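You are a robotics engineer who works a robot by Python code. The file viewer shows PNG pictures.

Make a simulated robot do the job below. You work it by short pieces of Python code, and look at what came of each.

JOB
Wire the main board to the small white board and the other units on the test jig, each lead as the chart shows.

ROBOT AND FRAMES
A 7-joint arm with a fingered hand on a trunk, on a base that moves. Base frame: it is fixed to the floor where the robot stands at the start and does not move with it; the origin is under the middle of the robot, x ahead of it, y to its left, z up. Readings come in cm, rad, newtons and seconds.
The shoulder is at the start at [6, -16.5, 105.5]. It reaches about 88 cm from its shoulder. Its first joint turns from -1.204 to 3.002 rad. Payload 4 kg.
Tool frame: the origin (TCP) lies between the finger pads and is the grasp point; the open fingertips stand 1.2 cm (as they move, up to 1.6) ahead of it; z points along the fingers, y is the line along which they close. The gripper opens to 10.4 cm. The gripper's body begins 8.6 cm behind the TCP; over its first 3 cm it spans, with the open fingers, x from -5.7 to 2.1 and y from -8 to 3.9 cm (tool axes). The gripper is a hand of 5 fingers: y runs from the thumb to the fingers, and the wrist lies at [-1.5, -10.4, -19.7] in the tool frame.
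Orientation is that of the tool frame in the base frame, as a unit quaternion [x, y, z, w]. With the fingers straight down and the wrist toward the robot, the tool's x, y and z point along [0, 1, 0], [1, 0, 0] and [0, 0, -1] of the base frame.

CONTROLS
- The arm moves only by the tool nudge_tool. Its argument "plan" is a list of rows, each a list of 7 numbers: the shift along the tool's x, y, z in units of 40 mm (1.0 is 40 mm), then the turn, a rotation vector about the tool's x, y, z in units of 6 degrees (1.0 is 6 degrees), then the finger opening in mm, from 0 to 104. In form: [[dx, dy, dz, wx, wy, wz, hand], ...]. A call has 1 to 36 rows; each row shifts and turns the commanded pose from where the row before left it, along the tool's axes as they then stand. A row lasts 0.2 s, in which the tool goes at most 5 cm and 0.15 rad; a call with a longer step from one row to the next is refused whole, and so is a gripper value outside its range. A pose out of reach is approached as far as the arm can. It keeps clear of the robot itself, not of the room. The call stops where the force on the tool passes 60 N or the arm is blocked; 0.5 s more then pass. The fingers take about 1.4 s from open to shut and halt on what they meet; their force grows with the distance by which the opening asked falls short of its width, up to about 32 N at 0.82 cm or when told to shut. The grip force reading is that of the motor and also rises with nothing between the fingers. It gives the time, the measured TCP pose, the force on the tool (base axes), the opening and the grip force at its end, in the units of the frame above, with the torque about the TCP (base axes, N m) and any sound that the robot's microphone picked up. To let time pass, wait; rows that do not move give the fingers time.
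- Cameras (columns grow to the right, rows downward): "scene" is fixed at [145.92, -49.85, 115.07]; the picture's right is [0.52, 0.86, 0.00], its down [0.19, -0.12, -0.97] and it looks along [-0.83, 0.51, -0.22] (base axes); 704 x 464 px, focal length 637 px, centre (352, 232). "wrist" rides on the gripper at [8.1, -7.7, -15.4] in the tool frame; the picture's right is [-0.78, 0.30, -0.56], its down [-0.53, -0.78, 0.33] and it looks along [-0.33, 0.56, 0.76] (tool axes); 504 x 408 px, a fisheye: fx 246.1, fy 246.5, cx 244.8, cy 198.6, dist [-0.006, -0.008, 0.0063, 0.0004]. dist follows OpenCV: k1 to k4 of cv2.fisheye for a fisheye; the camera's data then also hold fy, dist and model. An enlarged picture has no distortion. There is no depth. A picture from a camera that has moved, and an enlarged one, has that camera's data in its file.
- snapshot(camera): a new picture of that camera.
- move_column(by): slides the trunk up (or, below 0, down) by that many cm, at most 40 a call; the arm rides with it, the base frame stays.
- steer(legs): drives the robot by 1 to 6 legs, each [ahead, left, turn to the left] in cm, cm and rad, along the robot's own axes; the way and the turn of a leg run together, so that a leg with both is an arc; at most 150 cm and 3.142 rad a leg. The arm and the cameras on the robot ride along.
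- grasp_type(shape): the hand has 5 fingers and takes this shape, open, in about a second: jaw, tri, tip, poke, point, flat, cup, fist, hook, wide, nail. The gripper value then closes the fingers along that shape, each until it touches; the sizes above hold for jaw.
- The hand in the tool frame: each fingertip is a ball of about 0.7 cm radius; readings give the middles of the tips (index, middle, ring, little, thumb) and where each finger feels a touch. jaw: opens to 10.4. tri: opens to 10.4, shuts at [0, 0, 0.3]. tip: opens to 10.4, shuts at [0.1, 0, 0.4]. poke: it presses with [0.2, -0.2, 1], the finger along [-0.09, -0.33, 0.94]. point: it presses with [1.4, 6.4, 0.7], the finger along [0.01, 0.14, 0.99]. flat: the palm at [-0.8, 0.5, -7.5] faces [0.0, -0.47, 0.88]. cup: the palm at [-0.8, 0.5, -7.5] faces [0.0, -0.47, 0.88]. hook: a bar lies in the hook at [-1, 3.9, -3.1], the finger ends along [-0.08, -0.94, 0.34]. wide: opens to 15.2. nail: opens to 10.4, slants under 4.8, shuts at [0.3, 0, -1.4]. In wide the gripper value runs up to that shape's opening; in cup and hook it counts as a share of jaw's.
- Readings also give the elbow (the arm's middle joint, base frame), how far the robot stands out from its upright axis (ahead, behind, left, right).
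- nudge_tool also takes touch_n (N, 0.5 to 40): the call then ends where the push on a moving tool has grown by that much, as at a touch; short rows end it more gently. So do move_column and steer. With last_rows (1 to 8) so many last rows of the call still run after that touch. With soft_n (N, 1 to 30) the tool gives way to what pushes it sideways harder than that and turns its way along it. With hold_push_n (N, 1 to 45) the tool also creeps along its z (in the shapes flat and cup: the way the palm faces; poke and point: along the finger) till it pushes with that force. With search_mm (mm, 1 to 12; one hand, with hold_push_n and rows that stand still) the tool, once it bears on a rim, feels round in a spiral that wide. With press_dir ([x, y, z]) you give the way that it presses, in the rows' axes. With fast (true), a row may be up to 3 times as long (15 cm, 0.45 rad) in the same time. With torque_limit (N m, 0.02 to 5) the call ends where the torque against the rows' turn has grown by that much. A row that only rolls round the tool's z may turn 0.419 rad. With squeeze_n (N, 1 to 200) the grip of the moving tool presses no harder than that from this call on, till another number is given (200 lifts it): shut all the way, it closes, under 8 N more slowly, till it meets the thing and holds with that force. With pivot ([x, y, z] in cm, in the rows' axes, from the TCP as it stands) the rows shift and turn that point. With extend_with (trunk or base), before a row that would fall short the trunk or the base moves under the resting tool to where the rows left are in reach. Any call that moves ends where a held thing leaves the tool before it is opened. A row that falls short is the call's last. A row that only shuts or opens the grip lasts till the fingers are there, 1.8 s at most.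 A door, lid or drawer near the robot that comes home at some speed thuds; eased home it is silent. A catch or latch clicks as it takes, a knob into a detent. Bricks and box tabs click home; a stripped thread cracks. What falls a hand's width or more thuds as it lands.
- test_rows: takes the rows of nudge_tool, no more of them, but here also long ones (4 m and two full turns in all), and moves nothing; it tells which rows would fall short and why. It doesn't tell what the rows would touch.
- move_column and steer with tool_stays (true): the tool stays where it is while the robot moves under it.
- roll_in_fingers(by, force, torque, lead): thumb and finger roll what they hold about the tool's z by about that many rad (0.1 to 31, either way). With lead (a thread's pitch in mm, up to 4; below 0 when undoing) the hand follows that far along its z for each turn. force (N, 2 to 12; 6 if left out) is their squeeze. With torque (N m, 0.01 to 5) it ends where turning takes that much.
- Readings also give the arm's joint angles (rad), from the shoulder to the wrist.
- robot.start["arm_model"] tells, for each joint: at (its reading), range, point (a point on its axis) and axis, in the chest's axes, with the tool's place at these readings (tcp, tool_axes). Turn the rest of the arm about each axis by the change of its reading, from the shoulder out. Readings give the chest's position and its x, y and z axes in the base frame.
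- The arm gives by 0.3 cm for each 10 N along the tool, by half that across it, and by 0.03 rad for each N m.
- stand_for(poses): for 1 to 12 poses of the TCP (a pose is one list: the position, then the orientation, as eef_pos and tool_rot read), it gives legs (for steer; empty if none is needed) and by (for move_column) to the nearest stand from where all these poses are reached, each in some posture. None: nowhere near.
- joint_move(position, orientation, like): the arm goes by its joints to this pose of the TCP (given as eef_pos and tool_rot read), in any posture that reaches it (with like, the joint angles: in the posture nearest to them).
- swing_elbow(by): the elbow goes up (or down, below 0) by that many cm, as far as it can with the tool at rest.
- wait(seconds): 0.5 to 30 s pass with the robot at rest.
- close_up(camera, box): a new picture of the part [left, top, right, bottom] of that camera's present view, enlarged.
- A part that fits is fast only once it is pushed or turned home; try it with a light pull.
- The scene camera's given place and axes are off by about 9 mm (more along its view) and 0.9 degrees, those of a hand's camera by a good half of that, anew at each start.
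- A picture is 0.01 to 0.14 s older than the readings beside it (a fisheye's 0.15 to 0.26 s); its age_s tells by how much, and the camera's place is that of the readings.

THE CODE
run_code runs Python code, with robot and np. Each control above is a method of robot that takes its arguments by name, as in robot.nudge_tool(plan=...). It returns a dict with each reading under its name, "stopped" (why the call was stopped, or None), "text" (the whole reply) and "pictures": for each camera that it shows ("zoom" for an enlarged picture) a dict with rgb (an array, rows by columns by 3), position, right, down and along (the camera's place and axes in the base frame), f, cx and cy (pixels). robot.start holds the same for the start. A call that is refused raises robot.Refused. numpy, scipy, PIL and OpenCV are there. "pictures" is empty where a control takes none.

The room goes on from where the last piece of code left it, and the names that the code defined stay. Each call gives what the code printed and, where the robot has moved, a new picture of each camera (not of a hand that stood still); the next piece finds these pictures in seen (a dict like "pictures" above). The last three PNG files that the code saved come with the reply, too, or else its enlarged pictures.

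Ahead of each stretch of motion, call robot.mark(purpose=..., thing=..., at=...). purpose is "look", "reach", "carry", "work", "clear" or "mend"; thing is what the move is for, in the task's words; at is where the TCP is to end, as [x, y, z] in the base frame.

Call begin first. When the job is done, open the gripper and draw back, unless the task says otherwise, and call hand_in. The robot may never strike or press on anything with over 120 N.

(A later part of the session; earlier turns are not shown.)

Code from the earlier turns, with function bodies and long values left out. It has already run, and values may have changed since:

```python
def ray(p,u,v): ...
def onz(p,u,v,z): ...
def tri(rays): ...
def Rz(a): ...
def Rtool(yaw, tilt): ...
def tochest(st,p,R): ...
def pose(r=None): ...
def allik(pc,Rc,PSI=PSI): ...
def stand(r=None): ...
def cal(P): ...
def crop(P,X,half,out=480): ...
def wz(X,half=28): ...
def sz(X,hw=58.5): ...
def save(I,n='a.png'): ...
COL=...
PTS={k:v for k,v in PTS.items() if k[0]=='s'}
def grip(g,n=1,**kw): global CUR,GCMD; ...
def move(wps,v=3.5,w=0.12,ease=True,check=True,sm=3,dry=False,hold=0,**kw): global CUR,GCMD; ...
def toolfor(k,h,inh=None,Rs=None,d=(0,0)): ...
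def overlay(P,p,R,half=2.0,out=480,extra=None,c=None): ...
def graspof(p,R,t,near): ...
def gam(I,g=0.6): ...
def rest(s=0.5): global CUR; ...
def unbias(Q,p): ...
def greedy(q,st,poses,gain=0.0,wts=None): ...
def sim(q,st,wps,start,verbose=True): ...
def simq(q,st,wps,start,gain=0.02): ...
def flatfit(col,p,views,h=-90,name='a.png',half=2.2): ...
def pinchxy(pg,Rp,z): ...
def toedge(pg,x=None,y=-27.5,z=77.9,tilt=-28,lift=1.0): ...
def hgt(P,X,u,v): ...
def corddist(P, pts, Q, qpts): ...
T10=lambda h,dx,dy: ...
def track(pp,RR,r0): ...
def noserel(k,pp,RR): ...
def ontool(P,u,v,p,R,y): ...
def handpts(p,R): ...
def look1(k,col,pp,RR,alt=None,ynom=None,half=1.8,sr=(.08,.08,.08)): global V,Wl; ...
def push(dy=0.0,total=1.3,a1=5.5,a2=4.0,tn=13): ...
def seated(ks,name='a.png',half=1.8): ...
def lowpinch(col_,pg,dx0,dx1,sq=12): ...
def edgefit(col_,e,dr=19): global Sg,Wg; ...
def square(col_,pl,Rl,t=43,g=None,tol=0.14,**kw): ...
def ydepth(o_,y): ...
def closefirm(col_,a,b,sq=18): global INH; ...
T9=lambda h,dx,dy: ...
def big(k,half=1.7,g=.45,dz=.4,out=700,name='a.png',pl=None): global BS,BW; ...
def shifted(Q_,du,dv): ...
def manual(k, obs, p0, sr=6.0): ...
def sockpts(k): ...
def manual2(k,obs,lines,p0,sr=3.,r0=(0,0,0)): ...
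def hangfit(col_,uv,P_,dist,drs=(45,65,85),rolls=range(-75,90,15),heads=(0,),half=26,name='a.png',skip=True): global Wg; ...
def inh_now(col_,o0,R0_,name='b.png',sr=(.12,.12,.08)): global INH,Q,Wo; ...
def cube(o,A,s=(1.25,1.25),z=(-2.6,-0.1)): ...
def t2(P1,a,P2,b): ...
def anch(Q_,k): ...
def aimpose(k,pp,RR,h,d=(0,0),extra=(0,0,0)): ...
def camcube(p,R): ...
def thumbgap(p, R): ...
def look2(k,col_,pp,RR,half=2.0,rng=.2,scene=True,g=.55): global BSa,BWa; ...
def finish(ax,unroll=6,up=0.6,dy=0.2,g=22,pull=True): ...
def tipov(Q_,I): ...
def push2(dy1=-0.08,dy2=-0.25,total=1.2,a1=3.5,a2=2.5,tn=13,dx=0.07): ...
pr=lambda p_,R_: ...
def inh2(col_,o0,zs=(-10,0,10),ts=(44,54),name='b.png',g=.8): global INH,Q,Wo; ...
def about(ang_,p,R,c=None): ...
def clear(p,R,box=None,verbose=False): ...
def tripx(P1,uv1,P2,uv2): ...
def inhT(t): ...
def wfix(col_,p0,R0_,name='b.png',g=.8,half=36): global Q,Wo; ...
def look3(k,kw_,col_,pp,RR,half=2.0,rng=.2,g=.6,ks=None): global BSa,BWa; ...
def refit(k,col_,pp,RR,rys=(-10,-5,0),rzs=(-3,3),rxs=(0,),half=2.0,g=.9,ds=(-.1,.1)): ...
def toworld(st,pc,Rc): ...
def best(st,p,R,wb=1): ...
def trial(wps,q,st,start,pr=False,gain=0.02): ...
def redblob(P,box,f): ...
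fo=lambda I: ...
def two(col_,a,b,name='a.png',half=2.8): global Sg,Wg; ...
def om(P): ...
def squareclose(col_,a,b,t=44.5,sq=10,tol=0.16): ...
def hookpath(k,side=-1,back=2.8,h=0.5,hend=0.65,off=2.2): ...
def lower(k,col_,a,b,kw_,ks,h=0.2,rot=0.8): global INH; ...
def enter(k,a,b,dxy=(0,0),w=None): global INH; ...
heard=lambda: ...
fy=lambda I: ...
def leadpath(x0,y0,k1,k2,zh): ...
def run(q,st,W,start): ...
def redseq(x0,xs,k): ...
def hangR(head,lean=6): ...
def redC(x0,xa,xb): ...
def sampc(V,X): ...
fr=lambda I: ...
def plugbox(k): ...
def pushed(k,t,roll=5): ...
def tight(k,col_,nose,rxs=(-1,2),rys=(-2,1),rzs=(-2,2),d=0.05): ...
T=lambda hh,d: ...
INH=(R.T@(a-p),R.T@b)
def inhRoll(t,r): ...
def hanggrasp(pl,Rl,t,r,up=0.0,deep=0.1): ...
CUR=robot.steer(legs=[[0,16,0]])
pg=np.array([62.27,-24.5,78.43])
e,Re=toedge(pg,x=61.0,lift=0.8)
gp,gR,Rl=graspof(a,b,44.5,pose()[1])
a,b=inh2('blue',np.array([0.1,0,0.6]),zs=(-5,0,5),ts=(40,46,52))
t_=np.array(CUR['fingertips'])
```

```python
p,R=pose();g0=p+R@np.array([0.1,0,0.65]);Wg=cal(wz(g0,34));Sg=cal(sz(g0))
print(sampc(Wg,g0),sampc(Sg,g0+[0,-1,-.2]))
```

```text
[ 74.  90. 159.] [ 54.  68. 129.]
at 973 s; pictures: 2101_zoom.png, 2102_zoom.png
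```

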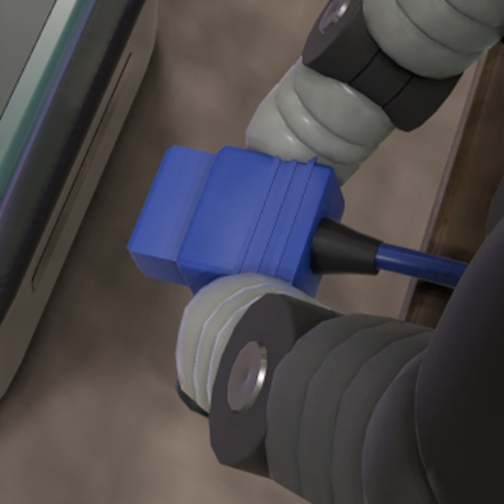

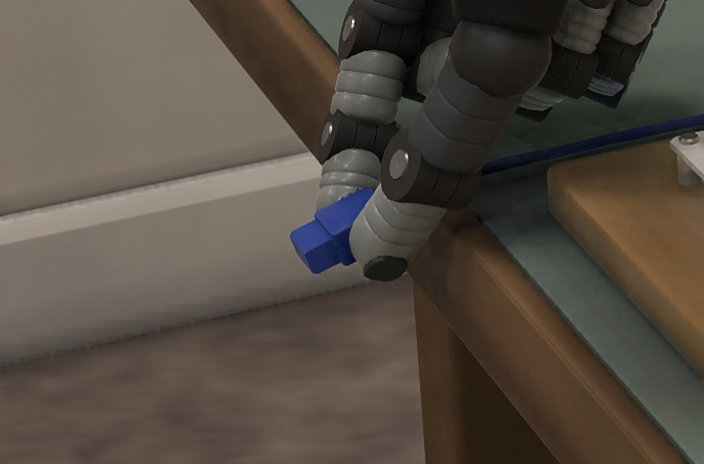

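```python
COL['blue']=(62,77,146)
a,b=inh2('blue',np.array([0.1,0,0.62]),zs=(-4,0,4),ts=(42,46,50))
t_=np.array(CUR['fingertips']);print('pinch in plug frame',INH[1].T@(t_[0]-INH[0]),INH[1].T@(t_[4]-INH[0]))
save(gam(overlay(cal(sz(a)),a,b,2.5,600),.7),'a.png')
```

```text
best inliers 87
in hand [ 0.11 -0.03  0.58] axis [0.71 0.01 0.71] x [-0.01 -1.    0.03] tips [0.1  1.26 0.35] [ 0.07 -1.27  0.33]
pinch in plug frame [-1.29  0.13 -0.15] [ 1.24  0.18 -0.22]
at 973 s; pictures: b.png, a.png
```

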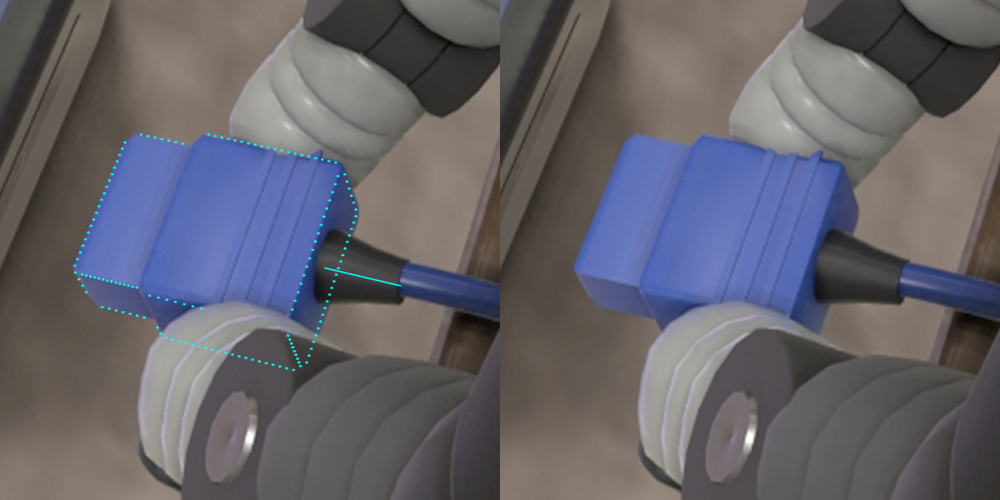

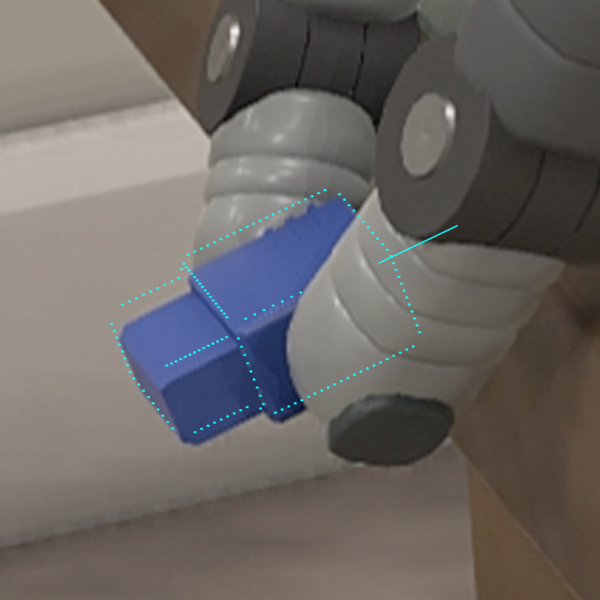

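```python
S=seen['scene'];g=onz(cal(S),371,307,78.45) if True else None;print(g)
Sg=cal(sz(g));save(gam(crop(Sg,g,8,700)['rgb'],.7),'a.png')
p,R=pose();q=np.array(CUR['joint angles']);st=stand();print(q,CUR['elbow'],st)
for k in 'D4':
    for h in(0.7,-0.69):print(k,h,toolfor(k,h)[0],clear(*toolfor(k,h)))
```

```text
[60.77  5.5  78.45]
[ 0.39  0.83 -0.69  1.29 -1.5   1.6   1.87] [75.46, -45.5, 105.93] (35.16, -61.87, np.float64(90.07448447140744), 127.64)
D 0.7 [ 85.93 -21.05  83.6 ] [(np.float64(2.25), 'idxdip'), (np.float64(2.87), 'thumbip'), (np.float64(3.03), 'idxmid')]
D -0.69 [ 85.93 -21.05  82.21] [(np.float64(0.86), 'idxdip'), (np.float64(1.49), 'thumbip'), (np.float64(1.64), 'idxmid')]
4 0.7 [ 76.61 -13.83  83.61] [(np.float64(2.22), 'thumbip'), (np.float64(2.36), 'th1a'), (np.float64(2.56), 'th2a')]
4 -0.69 [ 76.61 -13.83  82.22] [(np.float64(1.57), 'th1a'), (np.float64(1.61), 'thumbip'), (np.float64(1.79), 'th2a')]
at 973 s; pictures: a.png
```

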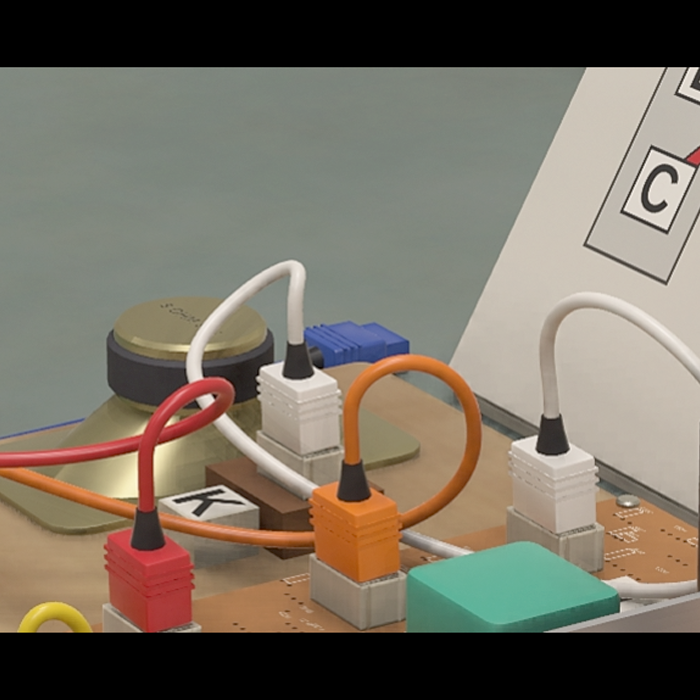

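```python
x=58.5
WA=[([60,-26.5,82],Rtool(180,-27),0),([x+.5,-23,90],Rtool(180,-20),0),([x,-15,100],Rtool(180,-12),0),([x,-7,106],Rtool(180,-5),0),([x,-3.5,109.5],Rtool(180,0),0),([x,-4.5,112.5],Rtool(180,6),0)]
WB=[([x+1,-20,112],Rtool(180,18),0),([64,-33,110.5],Rtool(180,27),0),([71,-37.5,104],Rtool(180,36),0),([78,-36,94],Rtool(180,43),0),([81.5,-29,88],Rtool(180,45),0)]
T=lambda hh,d:(*toolfor('D',hh,d=d),0)
WC=[T(3.5,(-4.2,-4.5)),T(1.2,(-4.2,-0.6)),T(.55,(-3.4,1.3)),T(.5,(-1.2,1.3)),T(.6,(-.1,.7)),T(.7,(0,0))]
for q0 in (q,):
    q1,s=run(q0,st,WA,(p,R));print(q1.round(2),s)
    q2,s=run(q1,st,WB,WA[-1][:2]);print(q2.round(2),s)
    q3,s=run(q2,st,WC,WB[-1][:2]);print(q3.round(2),s)
```

```text
[ 1.16  0.84 -0.73  1.35 -1.4   1.67  2.  ] ok  m0.28(j6) st0.09 q6min1.57 q2max0.97
[ 1.65  1.84 -2.43  1.58 -0.2   0.81 -0.01] ok  m0.13(j4) st0.22 q6min0.77 q2max2.29
[ 1.38  1.4  -2.48  1.17  0.42  0.94 -0.32] ok  m-0.07(j3) st0.23 q6min0.76 q2max1.80
at 973 s; pictures: none, as the robot has not moved
```

```python
o,m,el=allik(*tochest(st,p,R),PSI=np.radians(np.arange(20,130,4.)))
cand=[]
for n in range(o.shape[2]):
    qs=o[:,:,n].reshape(4,7);qq=qs[np.abs(qs-q).sum(1).argmin()]
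    cand.append(qq);
    if np.abs(qq-q).max()<0.9:
        q1,s1=run(qq,st,WA,(p,R));q2,s2=run(q1,st,WB,WA[-1][:2]);q3,s3=run(q2,st,WC,WB[-1][:2])
        print(20+4*n,'elz %.1f'%(el[n][2]+st[3]),qq.round(2),'|',s1,'|',s2,'|',q3.round(2),s3)
```

```text
20 elz 96.8 [ 0.23  0.32  0.15  1.28 -2.29  2.11  1.69] | ok  m-0.18(j6) st0.10 q6min1.97 q2max0.59 | ok  m0.06(j6) st0.21 q6min1.63 q2max0.94 | [-0.13  0.69  0.61  1.17 -1.55  1.48  0.52] ok  m0.41(j6) st0.10 q6min1.47 q2max0.69
24 elz 97.2 [ 0.22  0.36  0.09  1.28 -2.22  2.08  1.72] | ok  m-0.13(j6) st0.10 q6min1.94 q2max0.61 | ok  m0.09(j6) st0.23 q6min1.62 q2max1.00 | [-0.13  0.69  0.61  1.17 -1.54  1.48  0.52] ok  m0.42(j6) st0.10 q6min1.47 q2max0.69
28 elz 97.6 [ 0.22  0.4   0.03  1.28 -2.15  2.05  1.75] | ok  m-0.09(j6) st0.10 q6min1.91 q2max0.64 | ok  m0.11(j6) st0.25 q6min1.61 q2max1.05 | [-0.13  0.7   0.6   1.17 -1.53  1.47  0.52] ok  m0.43(j6) st0.10 q6min1.46 q2max0.70
32 elz 98.1 [ 0.22  0.45 -0.02  1.28 -2.08  2.01  1.77] | ok  m-0.04(j6) st0.10 q6min1.89 q2max0.66 | ok  m0.13(j4) st0.27 q6min1.55 q2max1.11 | [-0.14  0.7   0.6   1.17 -1.53  1.46  0.52] ok  m0.43(j6) st0.10 q6min1.45 q2max0.70
36 elz 98.7 [ 0.22  0.49 -0.08  1.28 -2.02  1.97  1.79] | ok  m0.01(j6) st0.10 q6min1.87 q2max0.68 | ok  m0.13(j4) st0.30 q6min1.49 q2max1.17 | [-0.14  0.7   0.59  1.17 -1.52  1.46  0.52] ok  m0.44(j6) st0.10 q6min1.45 q2max0.70
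40 elz 99.3 [ 0.23  0.53 -0.14  1.28 -1.96  1.93  1.81] | ok  m0.06(j6) st0.10 q6min1.84 q2max0.70 | ok  m0.13(j4) st0.33 q6min1.42 q2max1.24 | [-0.14  0.71  0.59  1.17 -1.51  1.45  0.52] ok  m0.45(j6) st0.10 q6min1.44 q2max0.71
44 elz 100.0 [ 0.23  0.57 -0.2   1.28 -1.9   1.89  1.83] | ok  m0.09(j6) st0.10 q6min1.82 q2max0.72 | ok  m0.13(j4) st0.39 q6min1.33 q2max1.33 | [-0.15  0.71  0.58  1.17 -1.5   1.45  0.52] ok  m0.46(j6) st0.10 q6min1.44 q2max0.71
48 elz 100.7 [ 0.24  0.61 -0.26  1.28 -1.84  1.85  1.84] | ok  m0.13(j6) st0.10 q6min1.80 q2max0.76 | ok  m0.13(j4) st0.46 q6min1.20 q2max1.46 | [-0.15  0.72  0.57  1.17 -1.49  1.44  0.52] ok  m0.47(j6) st0.10 q6min1.43 q2max0.72
52 elz 101.5 [ 0.26  0.64 -0.33  1.28 -1.78  1.81  1.85] | ok  m0.16(j6) st0.10 q6min1.78 q2max0.79 | ok  m0.13(j4) st0.55 q6min0.73 q2max2.29 | [ 1.31  1.41 -2.38  1.17  0.38  0.94 -0.3 ] ok  m0.06(j3) st0.18 q6min0.77 q2max1.78
56 elz 102.3 [ 0.28  0.68 -0.4   1.28 -1.72  1.77  1.86] | ok  m0.18(j6) st0.10 q6min1.75 q2max0.83 | ok  m0.13(j4) st0.34 q6min0.73 q2max2.29 | [ 1.29  1.41 -2.36  1.17  0.37  0.93 -0.29] ok  m0.08(j3) st0.17 q6min0.77 q2max1.78
60 elz 103.2 [ 0.3   0.72 -0.47  1.28 -1.67  1.73  1.86] | ok  m0.21(j6) st0.10 q6min1.71 q2max0.87 | ok  m0.13(j4) st0.29 q6min0.74 q2max2.29 | [ 1.31  1.41 -2.39  1.17  0.38  0.94 -0.3 ] ok  m0.05(j3) st0.19 q6min0.77 q2max1.78
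64 elz 104.1 [ 0.33  0.75 -0.54  1.28 -1.61  1.68  1.87] | ok  m0.23(j6) st0.09 q6min1.66 q2max0.91 | ok  m0.13(j4) st0.26 q6min0.75 q2max2.29 | [ 1.33  1.41 -2.42  1.17  0.4   0.94 -0.31] ok  m0.01(j3) st0.20 q6min0.77 q2max1.79
68 elz 105.0 [ 0.36  0.79 -0.62  1.28 -1.56  1.64  1.87] | ok  m0.26(j6) st0.09 q6min1.61 q2max0.94 | ok  m0.13(j4) st0.23 q6min0.76 q2max2.29 | [ 1.35  1.4  -2.45  1.17  0.41  0.94 -0.31] ok  m-0.03(j3) st0.21 q6min0.76 q2max1.80
72 elz 105.9 [ 0.39  0.82 -0.7   1.28 -1.5   1.6   1.86] | ok  m0.28(j6) st0.09 q6min1.57 q2max0.97 | ok  m0.13(j4) st0.22 q6min0.77 q2max2.29 | [ 1.38  1.4  -2.48  1.17  0.42  0.94 -0.32] ok  m-0.07(j3) st0.23 q6min0.76 q2max1.80
76 elz 106.9 [ 0.43  0.85 -0.79  1.28 -1.45  1.55  1.86] | ok  m0.31(j6) st0.09 q6min1.53 q2max1.00 | ok  m0.12(j3) st0.20 q6min0.78 q2max2.29 | [ 1.41  1.39 -2.52  1.17  0.44  0.95 -0.33] ok  m-0.13(j3) st0.25 q6min0.76 q2max1.81
80 elz 107.9 [ 0.48  0.88 -0.88  1.28 -1.39  1.51  1.85] | ok  m0.34(j6) st0.09 q6min1.48 q2max1.03 | ok  m0.10(j3) st0.19 q6min0.80 q2max2.29 | [ 1.44  1.38 -2.57  1.17  0.47  0.95 -0.34] ok  m-0.19(j3) st0.27 q6min0.76 q2max1.83
84 elz 108.9 [ 0.53  0.9  -0.98  1.28 -1.33  1.47  1.85] | ok  m0.36(j6) st0.09 q6min1.44 q2max1.06 | ok  m0.09(j3) st0.19 q6min0.81 q2max2.29 | [ 1.48  1.37 -2.63  1.17  0.5   0.96 -0.36] ok  m-0.27(j3) st0.35 q6min0.76 q2max1.84
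88 elz 109.9 [ 0.59  0.92 -1.08  1.28 -1.28  1.43  1.83] | ok  m0.39(j6) st0.09 q6min1.40 q2max1.08 | ok  m0.07(j3) st0.20 q6min0.83 q2max2.30 | [ 1.55  1.34 -2.76  1.17  0.58  0.98 -0.4 ] ok  m-0.42(j3) st0.54 q6min0.76 q2max1.86
92 elz 110.9 [ 0.65  0.94 -1.19  1.28 -1.22  1.39  1.82] | ok  m0.42(j6) st0.09 q6min1.36 q2max1.10 | ok  m0.05(j3) st0.20 q6min0.84 q2max2.30 | [ 2.78  1.91 -3.26  1.17 -0.52  0.96  0.21] ok  m-0.83(j3) st0.54 q6min0.76 q2max1.91
96 elz 111.9 [ 0.72  0.95 -1.3   1.28 -1.16  1.35  1.8 ] | ok  m0.46(j6) st0.09 q6min1.33 q2max1.11 | ok  m0.04(j3) st0.20 q6min0.85 q2max2.31 | [ 2.78  1.93 -3.23  1.17 -0.56  0.97  0.22] ok  m-0.77(j3) st0.43 q6min0.76 q2max1.93
100 elz 112.9 [ 0.79  0.96 -1.41  1.28 -1.1   1.31  1.79] | ok  m0.49(j6) st0.09 q6min1.29 q2max1.12 | ok  m0.03(j3) st0.20 q6min0.86 q2max2.31 | [ 2.77  1.94 -3.2   1.17 -0.59  0.98  0.24] ok  m-0.73(j3) st0.36 q6min0.77 q2max1.94
104 elz 113.9 [ 0.86  0.97 -1.53  1.28 -1.04  1.27  1.76] | ok  m0.52(j6) st0.09 q6min1.26 q2max1.13 | ok  m0.02(j3) st0.20 q6min0.87 q2max2.32 | [ 2.77  1.96 -3.18  1.17 -0.63  0.99  0.26] ok  m-0.69(j3) st0.31 q6min0.79 q2max1.96
at 973 s; pictures: none, as the robot has not moved
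```

```python
def mk(t1,t2,t3,t4,x2,x3):
    return [([x+1,-20,112],Rtool(180,t1),0),([x2,-33,110.5],Rtool(180,t2),0),([x3,-38.5,106],Rtool(180,t3),0),([81,-36,95],Rtool(180,t4),0),([81.5,-29,88],Rtool(180,45),0)]
for args in [(8,10,20,35,65,75),(8,12,25,38,67,78),(10,15,28,40,68,79),(6,6,18,35,68,79)]:
  WBx=mk(*args)
  for n in (13,11,10,9,8,7):
    qq=cand[n];q1,s1=run(qq,st,WA,(p,R));q2,s2=run(q1,st,WBx,WA[-1][:2]);q3,s3=run(q2,st,WC,WBx[-1][:2])
    print(args,'elz %.1f'%(el[n][2]+st[3]),'|',s2,'|',q3.round(2),s3)
```

```text
(8, 10, 20, 35, 65, 75) elz 105.9 | ok  m0.23(j3) st0.18 q6min0.80 q2max2.22 | [ 1.25  1.42 -2.3   1.17  0.35  0.93 -0.28] ok  m0.15(j3) st0.15 q6min0.77 q2max1.76
(8, 10, 20, 35, 65, 75) elz 104.1 | ok  m0.27(j4) st0.21 q6min0.80 q2max2.22 | [ 1.2   1.43 -2.24  1.17  0.33  0.93 -0.27] ok  m0.23(j3) st0.13 q6min0.77 q2max1.75
(8, 10, 20, 35, 65, 75) elz 103.2 | ok  m0.27(j4) st0.24 q6min0.80 q2max2.22 | [ 1.17  1.43 -2.21  1.17  0.32  0.93 -0.27] ok  m0.26(j3) st0.12 q6min0.77 q2max1.75
(8, 10, 20, 35, 65, 75) elz 102.3 | ok  m0.27(j6) st0.27 q6min0.80 q2max2.23 | [ 1.15  1.43 -2.19  1.17  0.31  0.92 -0.26] ok  m0.29(j3) st0.11 q6min0.77 q2max1.74
(8, 10, 20, 35, 65, 75) elz 101.5 | ok  m0.25(j6) st0.31 q6min0.80 q2max2.23 | [ 1.14  1.43 -2.16  1.17  0.31  0.92 -0.26] ok  m0.31(j3) st0.10 q6min0.77 q2max1.74
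(8, 10, 20, 35, 65, 75) elz 100.7 | ok  m0.22(j6) st0.49 q6min0.80 q2max2.23 | [ 1.15  1.43 -2.18  1.17  0.31  0.92 -0.26] ok  m0.30(j3) st0.10 q6min0.77 q2max1.74
(8, 12, 25, 38, 67, 78) elz 105.9 | ok  m0.21(j3) st0.18 q6min0.80 q2max2.23 | [ 1.27  1.42 -2.34  1.17  0.37  0.93 -0.29] ok  m0.11(j3) st0.16 q6min0.77 q2max1.77
(8, 12, 25, 38, 67, 78) elz 104.1 | ok  m0.25(j3) st0.22 q6min0.80 q2max2.24 | [ 1.22  1.42 -2.27  1.17  0.34  0.93 -0.28] ok  m0.19(j3) st0.14 q6min0.77 q2max1.76
(8, 12, 25, 38, 67, 78) elz 103.2 | ok  m0.27(j3) st0.25 q6min0.80 q2max2.24 | [ 1.2   1.43 -2.24  1.17  0.33  0.93 -0.27] ok  m0.22(j3) st0.13 q6min0.77 q2max1.75
(8, 12, 25, 38, 67, 78) elz 102.3 | ok  m0.27(j6) st0.29 q6min0.80 q2max2.24 | [ 1.18  1.43 -2.22  1.17  0.32  0.93 -0.27] ok  m0.25(j3) st0.12 q6min0.77 q2max1.75
(8, 12, 25, 38, 67, 78) elz 101.5 | ok  m0.25(j6) st0.36 q6min0.80 q2max2.24 | [ 1.16  1.43 -2.19  1.17  0.32  0.92 -0.26] ok  m0.28(j3) st0.11 q6min0.77 q2max1.74
(8, 12, 25, 38, 67, 78) elz 100.7 | ok  m0.22(j6) st0.53 q6min0.80 q2max2.24 | [ 1.15  1.43 -2.18  1.17  0.31  0.92 -0.26] ok  m0.29(j3) st0.11 q6min0.77 q2max1.74
(10, 15, 28, 40, 68, 79) elz 105.9 | ok  m0.20(j3) st0.19 q6min0.80 q2max2.24 | [ 1.29  1.42 -2.36  1.17  0.37  0.93 -0.29] ok  m0.09(j3) st0.17 q6min0.77 q2max1.78
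(10, 15, 28, 40, 68, 79) elz 104.1 | ok  m0.24(j3) st0.24 q6min0.80 q2max2.25 | [ 1.24  1.42 -2.29  1.17  0.35  0.93 -0.28] ok  m0.17(j3) st0.14 q6min0.77 q2max1.76
(10, 15, 28, 40, 68, 79) elz 103.2 | ok  m0.26(j3) st0.28 q6min0.80 q2max2.25 | [ 1.21  1.43 -2.26  1.17  0.34  0.93 -0.27] ok  m0.20(j3) st0.13 q6min0.77 q2max1.76
(10, 15, 28, 40, 68, 79) elz 102.3 | ok  m0.27(j6) st0.33 q6min0.80 q2max2.25 | [ 1.19  1.43 -2.23  1.17  0.33  0.93 -0.27] ok  m0.23(j3) st0.12 q6min0.77 q2max1.75
(10, 15, 28, 40, 68, 79) elz 101.5 | ok  m0.25(j6) st0.43 q6min0.80 q2max2.25 | [ 1.17  1.43 -2.21  1.17  0.32  0.93 -0.27] ok  m0.26(j3) st0.12 q6min0.77 q2max1.75
(10, 15, 28, 40, 68, 79) elz 100.7 | ok  m0.23(j6) st0.65 q6min0.80 q2max2.25 | [ 1.22  1.42 -2.27  1.17  0.34  0.93 -0.28] ok  m0.19(j3) st0.14 q6min0.77 q2max1.76
(6, 6, 18, 35, 68, 79) elz 105.9 | ok  m0.26(j3) st0.17 q6min0.80 q2max2.18 | [ 1.22  1.42 -2.27  1.17  0.34  0.93 -0.28] ok  m0.20(j3) st0.14 q6min0.77 q2max1.76
(6, 6, 18, 35, 68, 79) elz 104.1 | ok  m0.30(j3) st0.20 q6min0.80 q2max2.18 | [ 1.17  1.43 -2.2   1.17  0.32  0.92 -0.26] ok  m0.27(j3) st0.11 q6min0.77 q2max1.75
(6, 6, 18, 35, 68, 79) elz 103.2 | ok  m0.29(j6) st0.22 q6min0.80 q2max2.19 | [ 1.14  1.43 -2.17  1.17  0.31  0.92 -0.26] ok  m0.30(j3) st0.10 q6min0.77 q2max1.74
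(6, 6, 18, 35, 68, 79) elz 102.3 | ok  m0.27(j6) st0.25 q6min0.80 q2max2.19 | [ 1.12  1.43 -2.15  1.17  0.3   0.92 -0.25] ok  m0.33(j3) st0.10 q6min0.77 q2max1.74
(6, 6, 18, 35, 68, 79) elz 101.5 | ok  m0.25(j6) st0.28 q6min0.80 q2max2.20 | [ 1.1   1.44 -2.12  1.17  0.3   0.92 -0.25] ok  m0.36(j3) st0.10 q6min0.77 q2max1.73
(6, 6, 18, 35, 68, 79) elz 100.7 | ok  m0.22(j6) st0.33 q6min0.80 q2max2.20 | [ 1.09  1.44 -2.11  1.17  0.29  0.92 -0.25] ok  m0.38(j3) st0.10 q6min0.77 q2max1.73
at 973 s; pictures: none, as the robot has not moved
```

```python
q1,_=run(q,st,WA,(p,R))
WB=[([x+1,-20,112],Rtool(180,20),0),([64,-33,110.5],Rtool(180,30),0),([71,-37.5,104],Rtool(180,38),0),([78,-36,94],Rtool(180,44),0),([81.5,-29,88],Rtool(180,45),0)]
o2,m2,el2=allik(*tochest(st,*WA[-1][:2]),PSI=np.radians(np.arange(20,100,4.)))
for n in range(o2.shape[2]):
    qs=o2[:,:,n].reshape(4,7);qq=qs[np.abs(qs-q1).sum(1).argmin()]
    q2,s2=run(qq,st,WB,WA[-1][:2]);q3,s3=run(q2,st,WC,WB[-1][:2])
    print(20+4*n,'elz %.1f'%(el2[n][2]+st[3]),qq.round(2),'|',s2,'|',q3.round(2),s3)
print(q1.round(2))
```

```text
20 elz 112.2 [ 0.97  0.49 -0.09  1.35 -1.91  2.07  1.96] | ok  m-0.05(j6) st0.18 q6min1.66 q2max0.76 | [-0.11  0.67  0.64  1.17 -1.58  1.5   0.52] ok  m0.37(j6) st0.10 q6min1.50 q2max0.67
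24 elz 112.7 [ 0.97  0.53 -0.15  1.35 -1.85  2.03  1.98] | ok  m-0.01(j6) st0.19 q6min1.65 q2max0.83 | [-0.12  0.68  0.63  1.17 -1.57  1.49  0.52] ok  m0.39(j6) st0.10 q6min1.49 q2max0.68
28 elz 113.3 [ 0.98  0.57 -0.21  1.35 -1.79  1.99  1.99] | ok  m0.04(j6) st0.21 q6min1.63 q2max0.90 | [-0.12  0.68  0.62  1.17 -1.55  1.48  0.52] ok  m0.40(j6) st0.10 q6min1.48 q2max0.68
32 elz 113.9 [ 0.99  0.61 -0.27  1.35 -1.73  1.94  2.  ] | ok  m0.09(j6) st0.23 q6min1.62 q2max0.98 | [-0.13  0.69  0.61  1.17 -1.54  1.47  0.52] ok  m0.42(j6) st0.10 q6min1.47 q2max0.69
36 elz 114.7 [ 1.01  0.65 -0.34  1.35 -1.68  1.9   2.01] | ok  m0.11(j4) st0.26 q6min1.56 q2max1.07 | [-0.14  0.7   0.6   1.17 -1.53  1.46  0.52] ok  m0.43(j6) st0.10 q6min1.46 q2max0.70
40 elz 115.5 [ 1.03  0.69 -0.41  1.35 -1.62  1.85  2.01] | ok  m0.11(j4) st0.33 q6min1.44 q2max1.19 | [-0.14  0.71  0.59  1.17 -1.51  1.45  0.52] ok  m0.45(j6) st0.10 q6min1.44 q2max0.71
44 elz 116.4 [ 1.05  0.73 -0.48  1.35 -1.57  1.81  2.01] | ok  m0.11(j4) st0.50 q6min1.27 q2max1.36 | [-0.15  0.72  0.57  1.17 -1.49  1.44  0.52] ok  m0.47(j6) st0.10 q6min1.43 q2max0.72
48 elz 117.3 [ 1.08  0.77 -0.55  1.35 -1.51  1.76  2.01] | ok  m0.11(j4) st0.49 q6min0.69 q2max2.30 | [ 1.3   1.41 -2.37  1.17  0.38  0.93 -0.3 ] ok  m0.07(j3) st0.18 q6min0.77 q2max1.78
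52 elz 118.4 [ 1.12  0.8  -0.63  1.35 -1.46  1.72  2.01] | ok  m0.11(j4) st0.30 q6min0.71 q2max2.30 | [ 1.34  1.41 -2.43  1.17  0.4   0.94 -0.31] ok  m0.00(j3) st0.20 q6min0.77 q2max1.79
56 elz 119.4 [ 1.15  0.84 -0.71  1.35 -1.41  1.67  2.  ] | ok  m0.11(j4) st0.23 q6min0.73 q2max2.31 | [ 1.38  1.4  -2.49  1.17  0.43  0.94 -0.32] ok  m-0.08(j3) st0.23 q6min0.76 q2max1.81
60 elz 120.6 [ 1.2   0.87 -0.8   1.35 -1.36  1.63  1.99] | ok  m0.11(j3) st0.20 q6min0.75 q2max2.31 | [ 1.43  1.38 -2.56  1.17  0.46  0.95 -0.34] ok  m-0.18(j3) st0.26 q6min0.76 q2max1.82
64 elz 121.7 [ 1.25  0.9  -0.9   1.35 -1.3   1.59  1.98] | ok  m0.08(j3) st0.20 q6min0.78 q2max2.31 | [ 1.49  1.36 -2.66  1.17  0.51  0.96 -0.37] ok  m-0.30(j3) st0.39 q6min0.76 q2max1.85
68 elz 122.9 [ 1.3   0.92 -1.    1.35 -1.25  1.54  1.97] | ok  m0.06(j3) st0.20 q6min0.81 q2max2.32 | [ 2.78  1.9  -3.28  1.17 -0.51  0.96  0.2 ] ok  m-0.87(j3) st0.58 q6min0.76 q2max1.90
72 elz 124.2 [ 1.37  0.94 -1.1   1.35 -1.2   1.5   1.95] | ok  m0.04(j3) st0.19 q6min0.84 q2max2.32 | [ 2.78  1.93 -3.23  1.17 -0.56  0.97  0.23] ok  m-0.77(j3) st0.42 q6min0.76 q2max1.93
76 elz 125.5 [ 1.43  0.96 -1.21  1.35 -1.14  1.46  1.93] | ok  m0.02(j3) st0.19 q6min0.86 q2max2.34 | [ 2.77  1.95 -3.19  1.17 -0.61  0.99  0.25] ok  m-0.71(j3) st0.33 q6min0.78 q2max1.95
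80 elz 126.8 [ 1.5   0.97 -1.33  1.35 -1.08  1.42  1.91] | ok  m0.01(j3) st0.19 q6min0.89 q2max2.35 | [ 2.77  1.97 -3.15  1.17 -0.66  1.    0.27] ok  m-0.65(j3) st0.28 q6min0.80 q2max1.97
84 elz 128.1 [ 1.58  0.98 -1.44  1.35 -1.03  1.38  1.89] | ok  m0.01(j3) st0.19 q6min0.91 q2max2.36 | [ 2.77  2.   -3.11  1.17 -0.71  1.02  0.3 ] ok  m-0.60(j3) st0.24 q6min0.82 q2max2.00
88 elz 129.4 [ 1.66  0.98 -1.56  1.35 -0.97  1.34  1.87] | ok  m0.01(j3) st0.19 q6min0.94 q2max2.38 | [ 2.77  2.03 -3.07  1.17 -0.77  1.04  0.32] ok  m-0.55(j3) st0.21 q6min0.85 q2max2.04
92 elz 130.7 [ 1.73  0.98 -1.68  1.35 -0.91  1.31  1.84] | ok  m0.01(j3) st0.19 q6min0.97 q2max2.40 | [ 2.78  2.05 -3.03  1.17 -0.82  1.06  0.35] ok  m-0.51(j3) st0.19 q6min0.88 q2max2.07
96 elz 132.0 [ 1.81  0.97 -1.8   1.35 -0.85  1.27  1.81] | ok  m0.02(j3) st0.18 q6min1.00 q2max2.41 | [ 2.79  2.08 -3.    1.17 -0.87  1.08  0.37] ok  m-0.46(j3) st0.18 q6min0.91 q2max2.11
[ 1.16  0.84 -0.73  1.35 -1.4   1.67  2.  ]
at 973 s; pictures: none, as the robot has not moved
```

```python
robot.mark(purpose='carry',thing='blue lead, first plug to socket D',at=toolfor('D',0.7)[0].round(1).tolist())
r=move(WA,v=3.0,sm=5,hold=3,touch_n=None) if False else move(WA,v=3.0,sm=5,hold=3)
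print(CUR['joint angles'],CUR['elbow'],CUR['fingertips'][0],CUR['fingertips'][4])
```

```text
t 977.6 pos [58.65, -4.55, 112.58] rot [-0.706, 0.706, 0.039, 0.035] F [-0.2, 0.2, -1.3] T [-0.04, -0.01, -0.01] gap 1.0 grip 10.3 stopped None
    ['mean force: [-0.08, -0.03, 0.15]', 'touch: [[0.14, 0.82, 0.38], -, -, -, [0.08, -0.79, 0.28]]', "joints allow a turn about the tool's z of: [0.873, -5.236]"]
[1.082, 0.782, -0.552, 1.368, -1.501, 1.761, 2.018] [74.37, -33.39, 117.4] [0.1, 1.26, 0.35] [0.06, -1.2, 0.33]
at 978 s; pictures: scene, wrist
```

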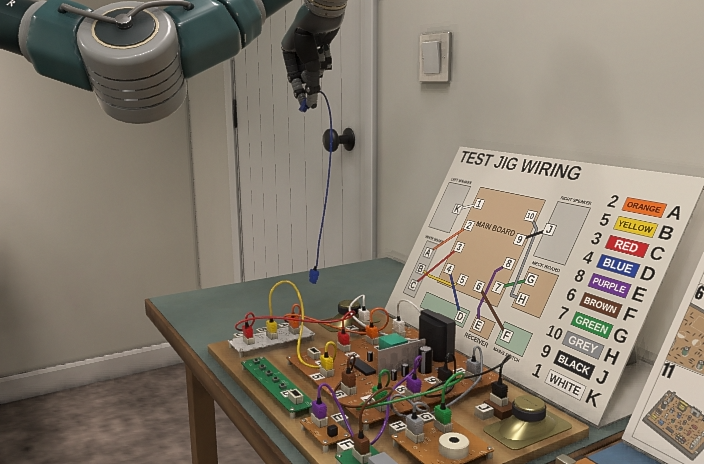

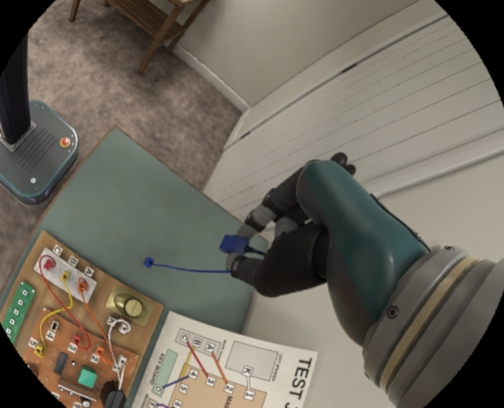

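```python
print(tri([ray(cal(seen['scene']),314,276),ray(cal(seen['wrist']),148,262)]) if True else '')
CUR=robot.swing_elbow(by=-3.0);print(CUR['joint angles'],CUR['elbow'],CUR['stopped'])
p,R=pose();q=np.array(CUR['joint angles']);st=stand()
q2,s2=run(q,st,WB,(p,R));print(q2.round(2),s2)
```

```text
(array([57.71, -3.75, 84.55]), [np.float64(0.20465338761473462), np.float64(0.20465338761472496)])
[0.993, 0.642, -0.295, 1.368, -1.695, 1.923, 2.011] [70.95, -31.88, 114.08] None
[-0.38  0.53  0.86  1.57 -1.54  1.61  0.66] ok  m0.11(j6) st0.24 q6min1.61 q2max1.02
at 981 s; pictures: scene, wrist
```

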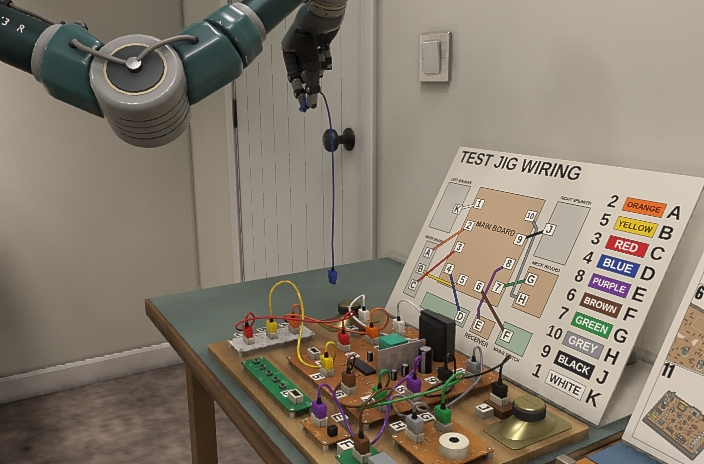

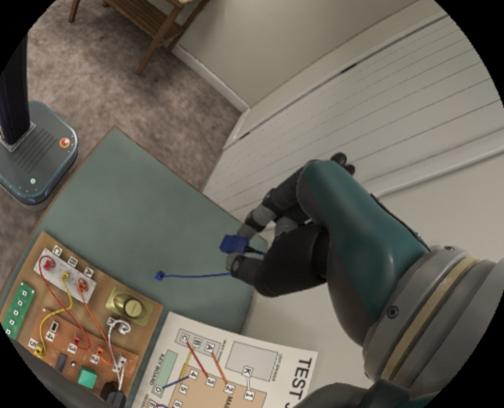

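```python
WB[-1]=([81.5,-30,88],Rtool(180,45),0)
r=move(WB,v=3.0,sm=6,hold=2)
print(CUR['joint angles'],CUR['elbow'])
a,b=inh2('blue',INH[0],zs=(-4,0,4),ts=(42,46,50))
```

```text
t 987.5 pos [81.62, -30.0, 88.07] rot [-0.653, 0.654, 0.268, 0.272] F [0.4, -0.5, -0.7] T [-0.02, 0.0, 0.02] gap 1.09 grip 10.5 stopped None
    ['mean force: [0.3, 0.06, -0.41]', 'touch: [[0.11, 0.84, 0.4], -, -, -, [0.04, -0.86, 0.32]]', "joints allow a turn about the tool's z of: [2.443, -2.443]"]
[-0.415, 0.532, 0.876, 1.599, -1.52, 1.599, 0.661] [69.78, -66.33, 100.73]
best inliers 60
in hand [0.05 0.03 0.68] axis [0.72 0.03 0.69] x [ 0.02 -1.    0.01] tips [0.1  1.26 0.35] [ 0.06 -1.2   0.33]
at 988 s; pictures: scene, wrist, b.png
```

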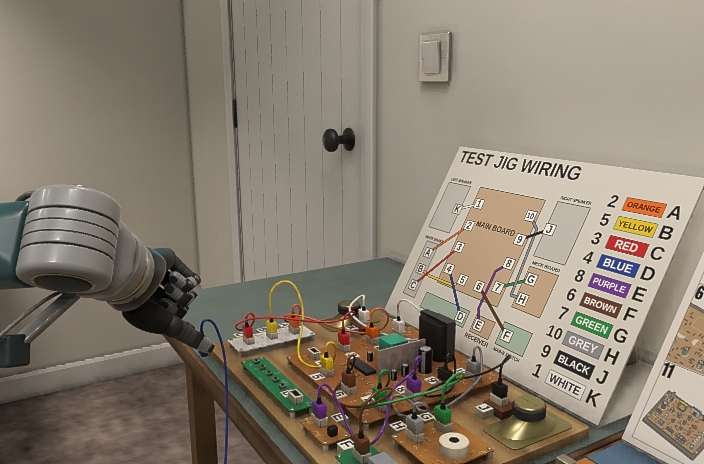

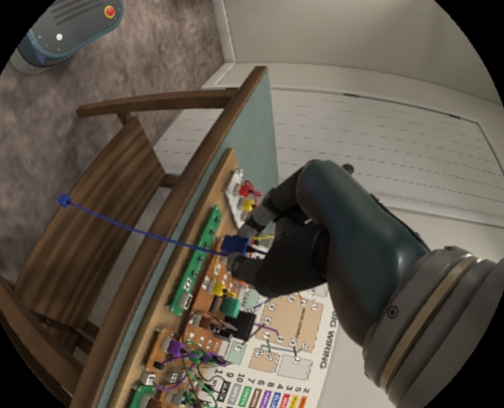

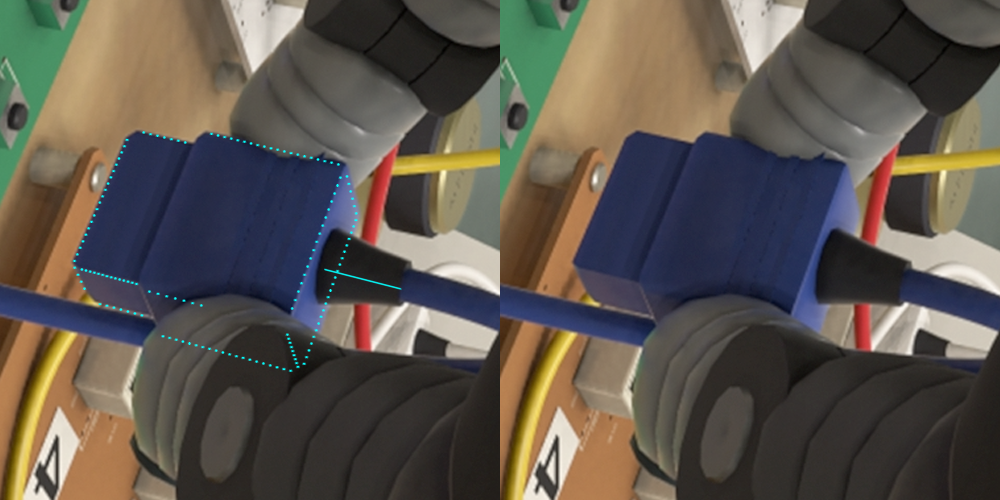

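```python
ims=[]
for k in 'D4':
    c=PTS['s'+k];ims.append(np.hstack([gam(crop(cal(wz(c,16)),c,4.5,550)['rgb'],.7),gam(crop(cal(sz(c)),c,4.5,550)['rgb'],.7)]))
save(np.vstack(ims))
```

```text
at 991 s; pictures: a.png
```

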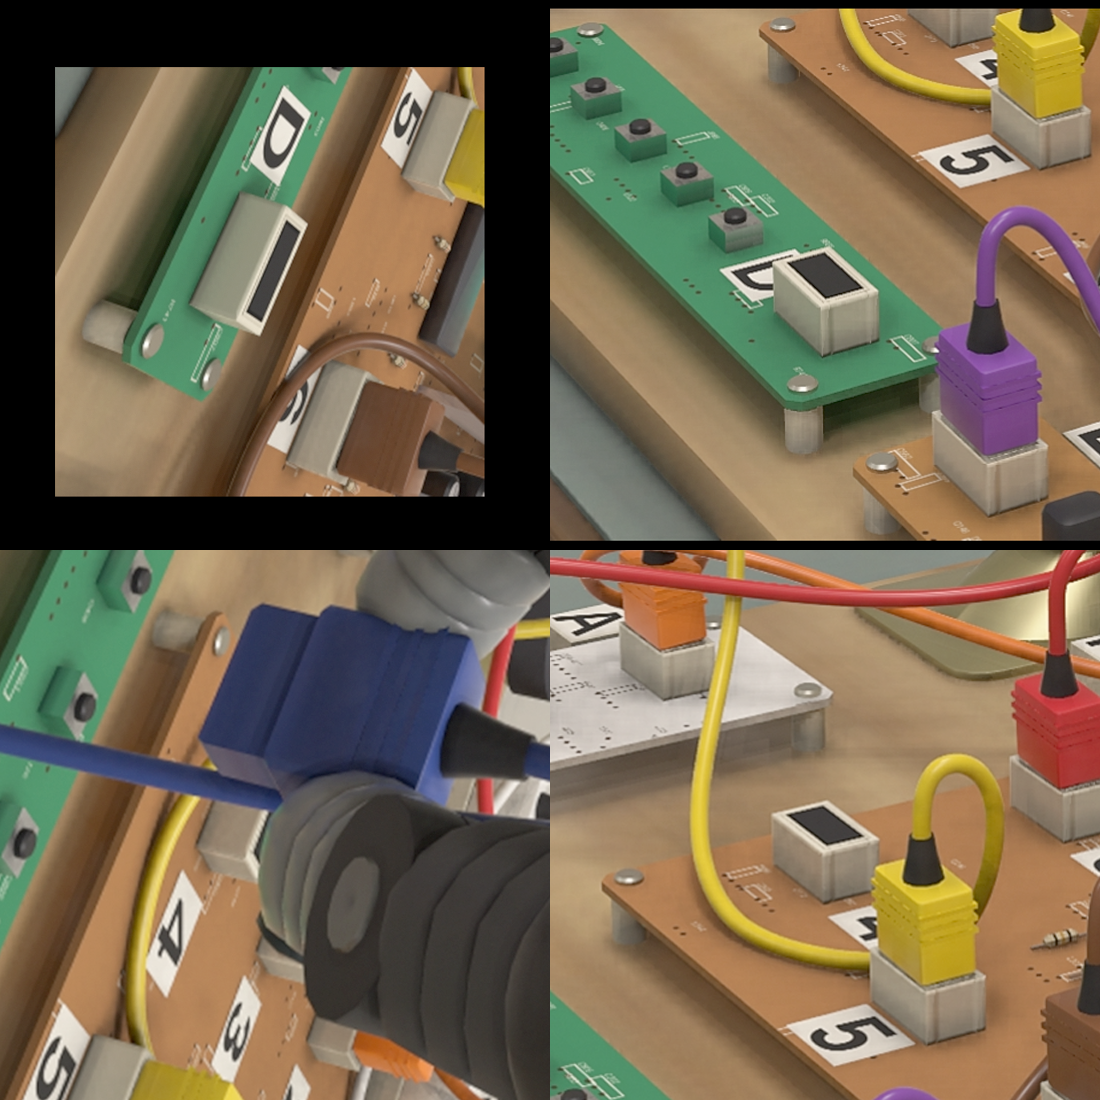

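```python
INH=(np.array([0.07,0.03,0.63]),INH[1])
T=lambda hh,d:(*toolfor('D',hh,d=d),0)
WC=[T(3.5,(-3.2,-4.5)),T(1.3,(-3.0,-0.6)),T(.6,(-2.7,1.8)),T(.55,(-1.0,1.8)),T(.6,(-.05,.9)),T(.7,(0,0))]
print([clear(w[0],w[1])[0] for w in WC])
r=move(WC,v=1.3,sm=3,hold=3,touch_n=3)
p,R=pose();pp,RR=p+R@INH[0],R@INH[1];print(noserel('D',pp,RR))
a,b=look3('D','D','blue',pp,RR)
```

```text
[(np.float64(6.42), 'idxdip'), (np.float64(2.82), 'idxdip'), (np.float64(2.1), 'idxdip'), (np.float64(2.05), 'idxdip'), (np.float64(2.1), 'idxdip'), (np.float64(2.2), 'idxdip')]
t 997.8 pos [85.86, -20.98, 83.65] rot [0.656, -0.644, -0.272, -0.286] F [-0.3, -0.5, 0.3] T [-0.01, -0.03, 0.03] gap 1.0 grip 9.4 stopped None
    ['mean force: [-0.28, 0.03, -0.01]', 'touch: [[0.21, 0.81, 0.38], -, -, -, [0.07, -0.8, 0.29]]', "joints allow a turn about the tool's z of: [2.793, -2.443]"]
[-0.14  0.15  0.75]
  wrist anchor [-0.03  0.09] [10 10  0 10 10 10 10]
  scene anchor [-0.  0.] [10 10  0 10 10  8 10]
best inliers 89
nose [0.01 0.02 0.57] [ 0.6  0.8 -0.1]
at 998 s; pictures: scene, wrist, a.png
```

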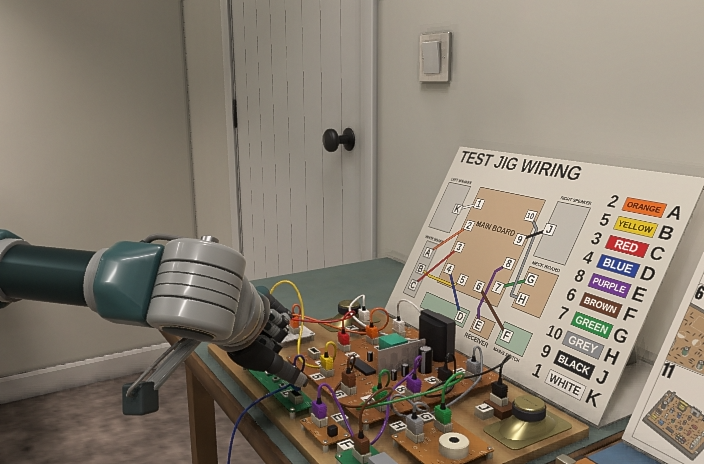

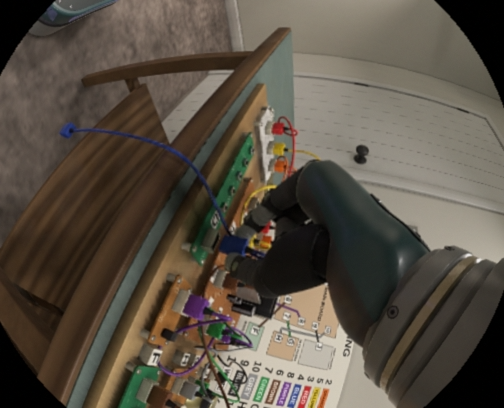

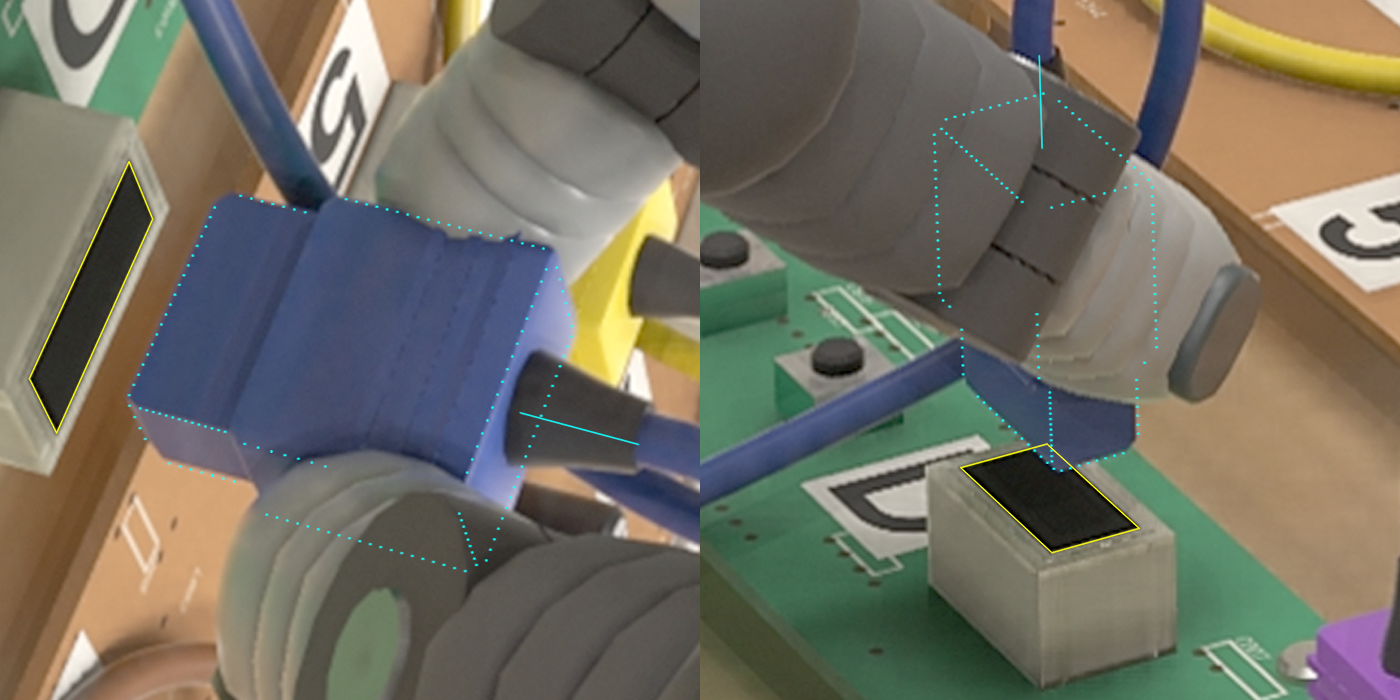

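```python
robot.mark(purpose='work',thing='blue plug into socket D',at=toolfor('D',-0.69)[0].round(1).tolist())
a,b=lower('D','blue',a,b,'D','D',h=0.25,rot=0.6)
```

```text
t 999.1 pos [85.85, -20.95, 83.21] rot [0.656, -0.646, -0.27, -0.281] F [0.2, 0.4, -0.5] T [0.01, 0.0, 0.02] gap 1.0 grip 10.1 stopped None
    ['mean force: [-0.22, 0.12, 0.0]', 'touch: [[0.2, 0.87, 0.44], -, -, -, [0.11, -0.8, 0.32]]', "joints allow a turn about the tool's z of: [2.793, -2.443]"]
expected [-0.01  0.03  0.13]
  wrist anchor [-0.02 -0.1 ] [10 10  0 10 10  2 10]
  scene anchor [-0.  0.] [10 10  0 10 10  3  4]
best inliers 93
nose [-0.02  0.01  0.12] [-1.2  1.2 -0.6]
at 999 s; pictures: scene, wrist, a.png
```

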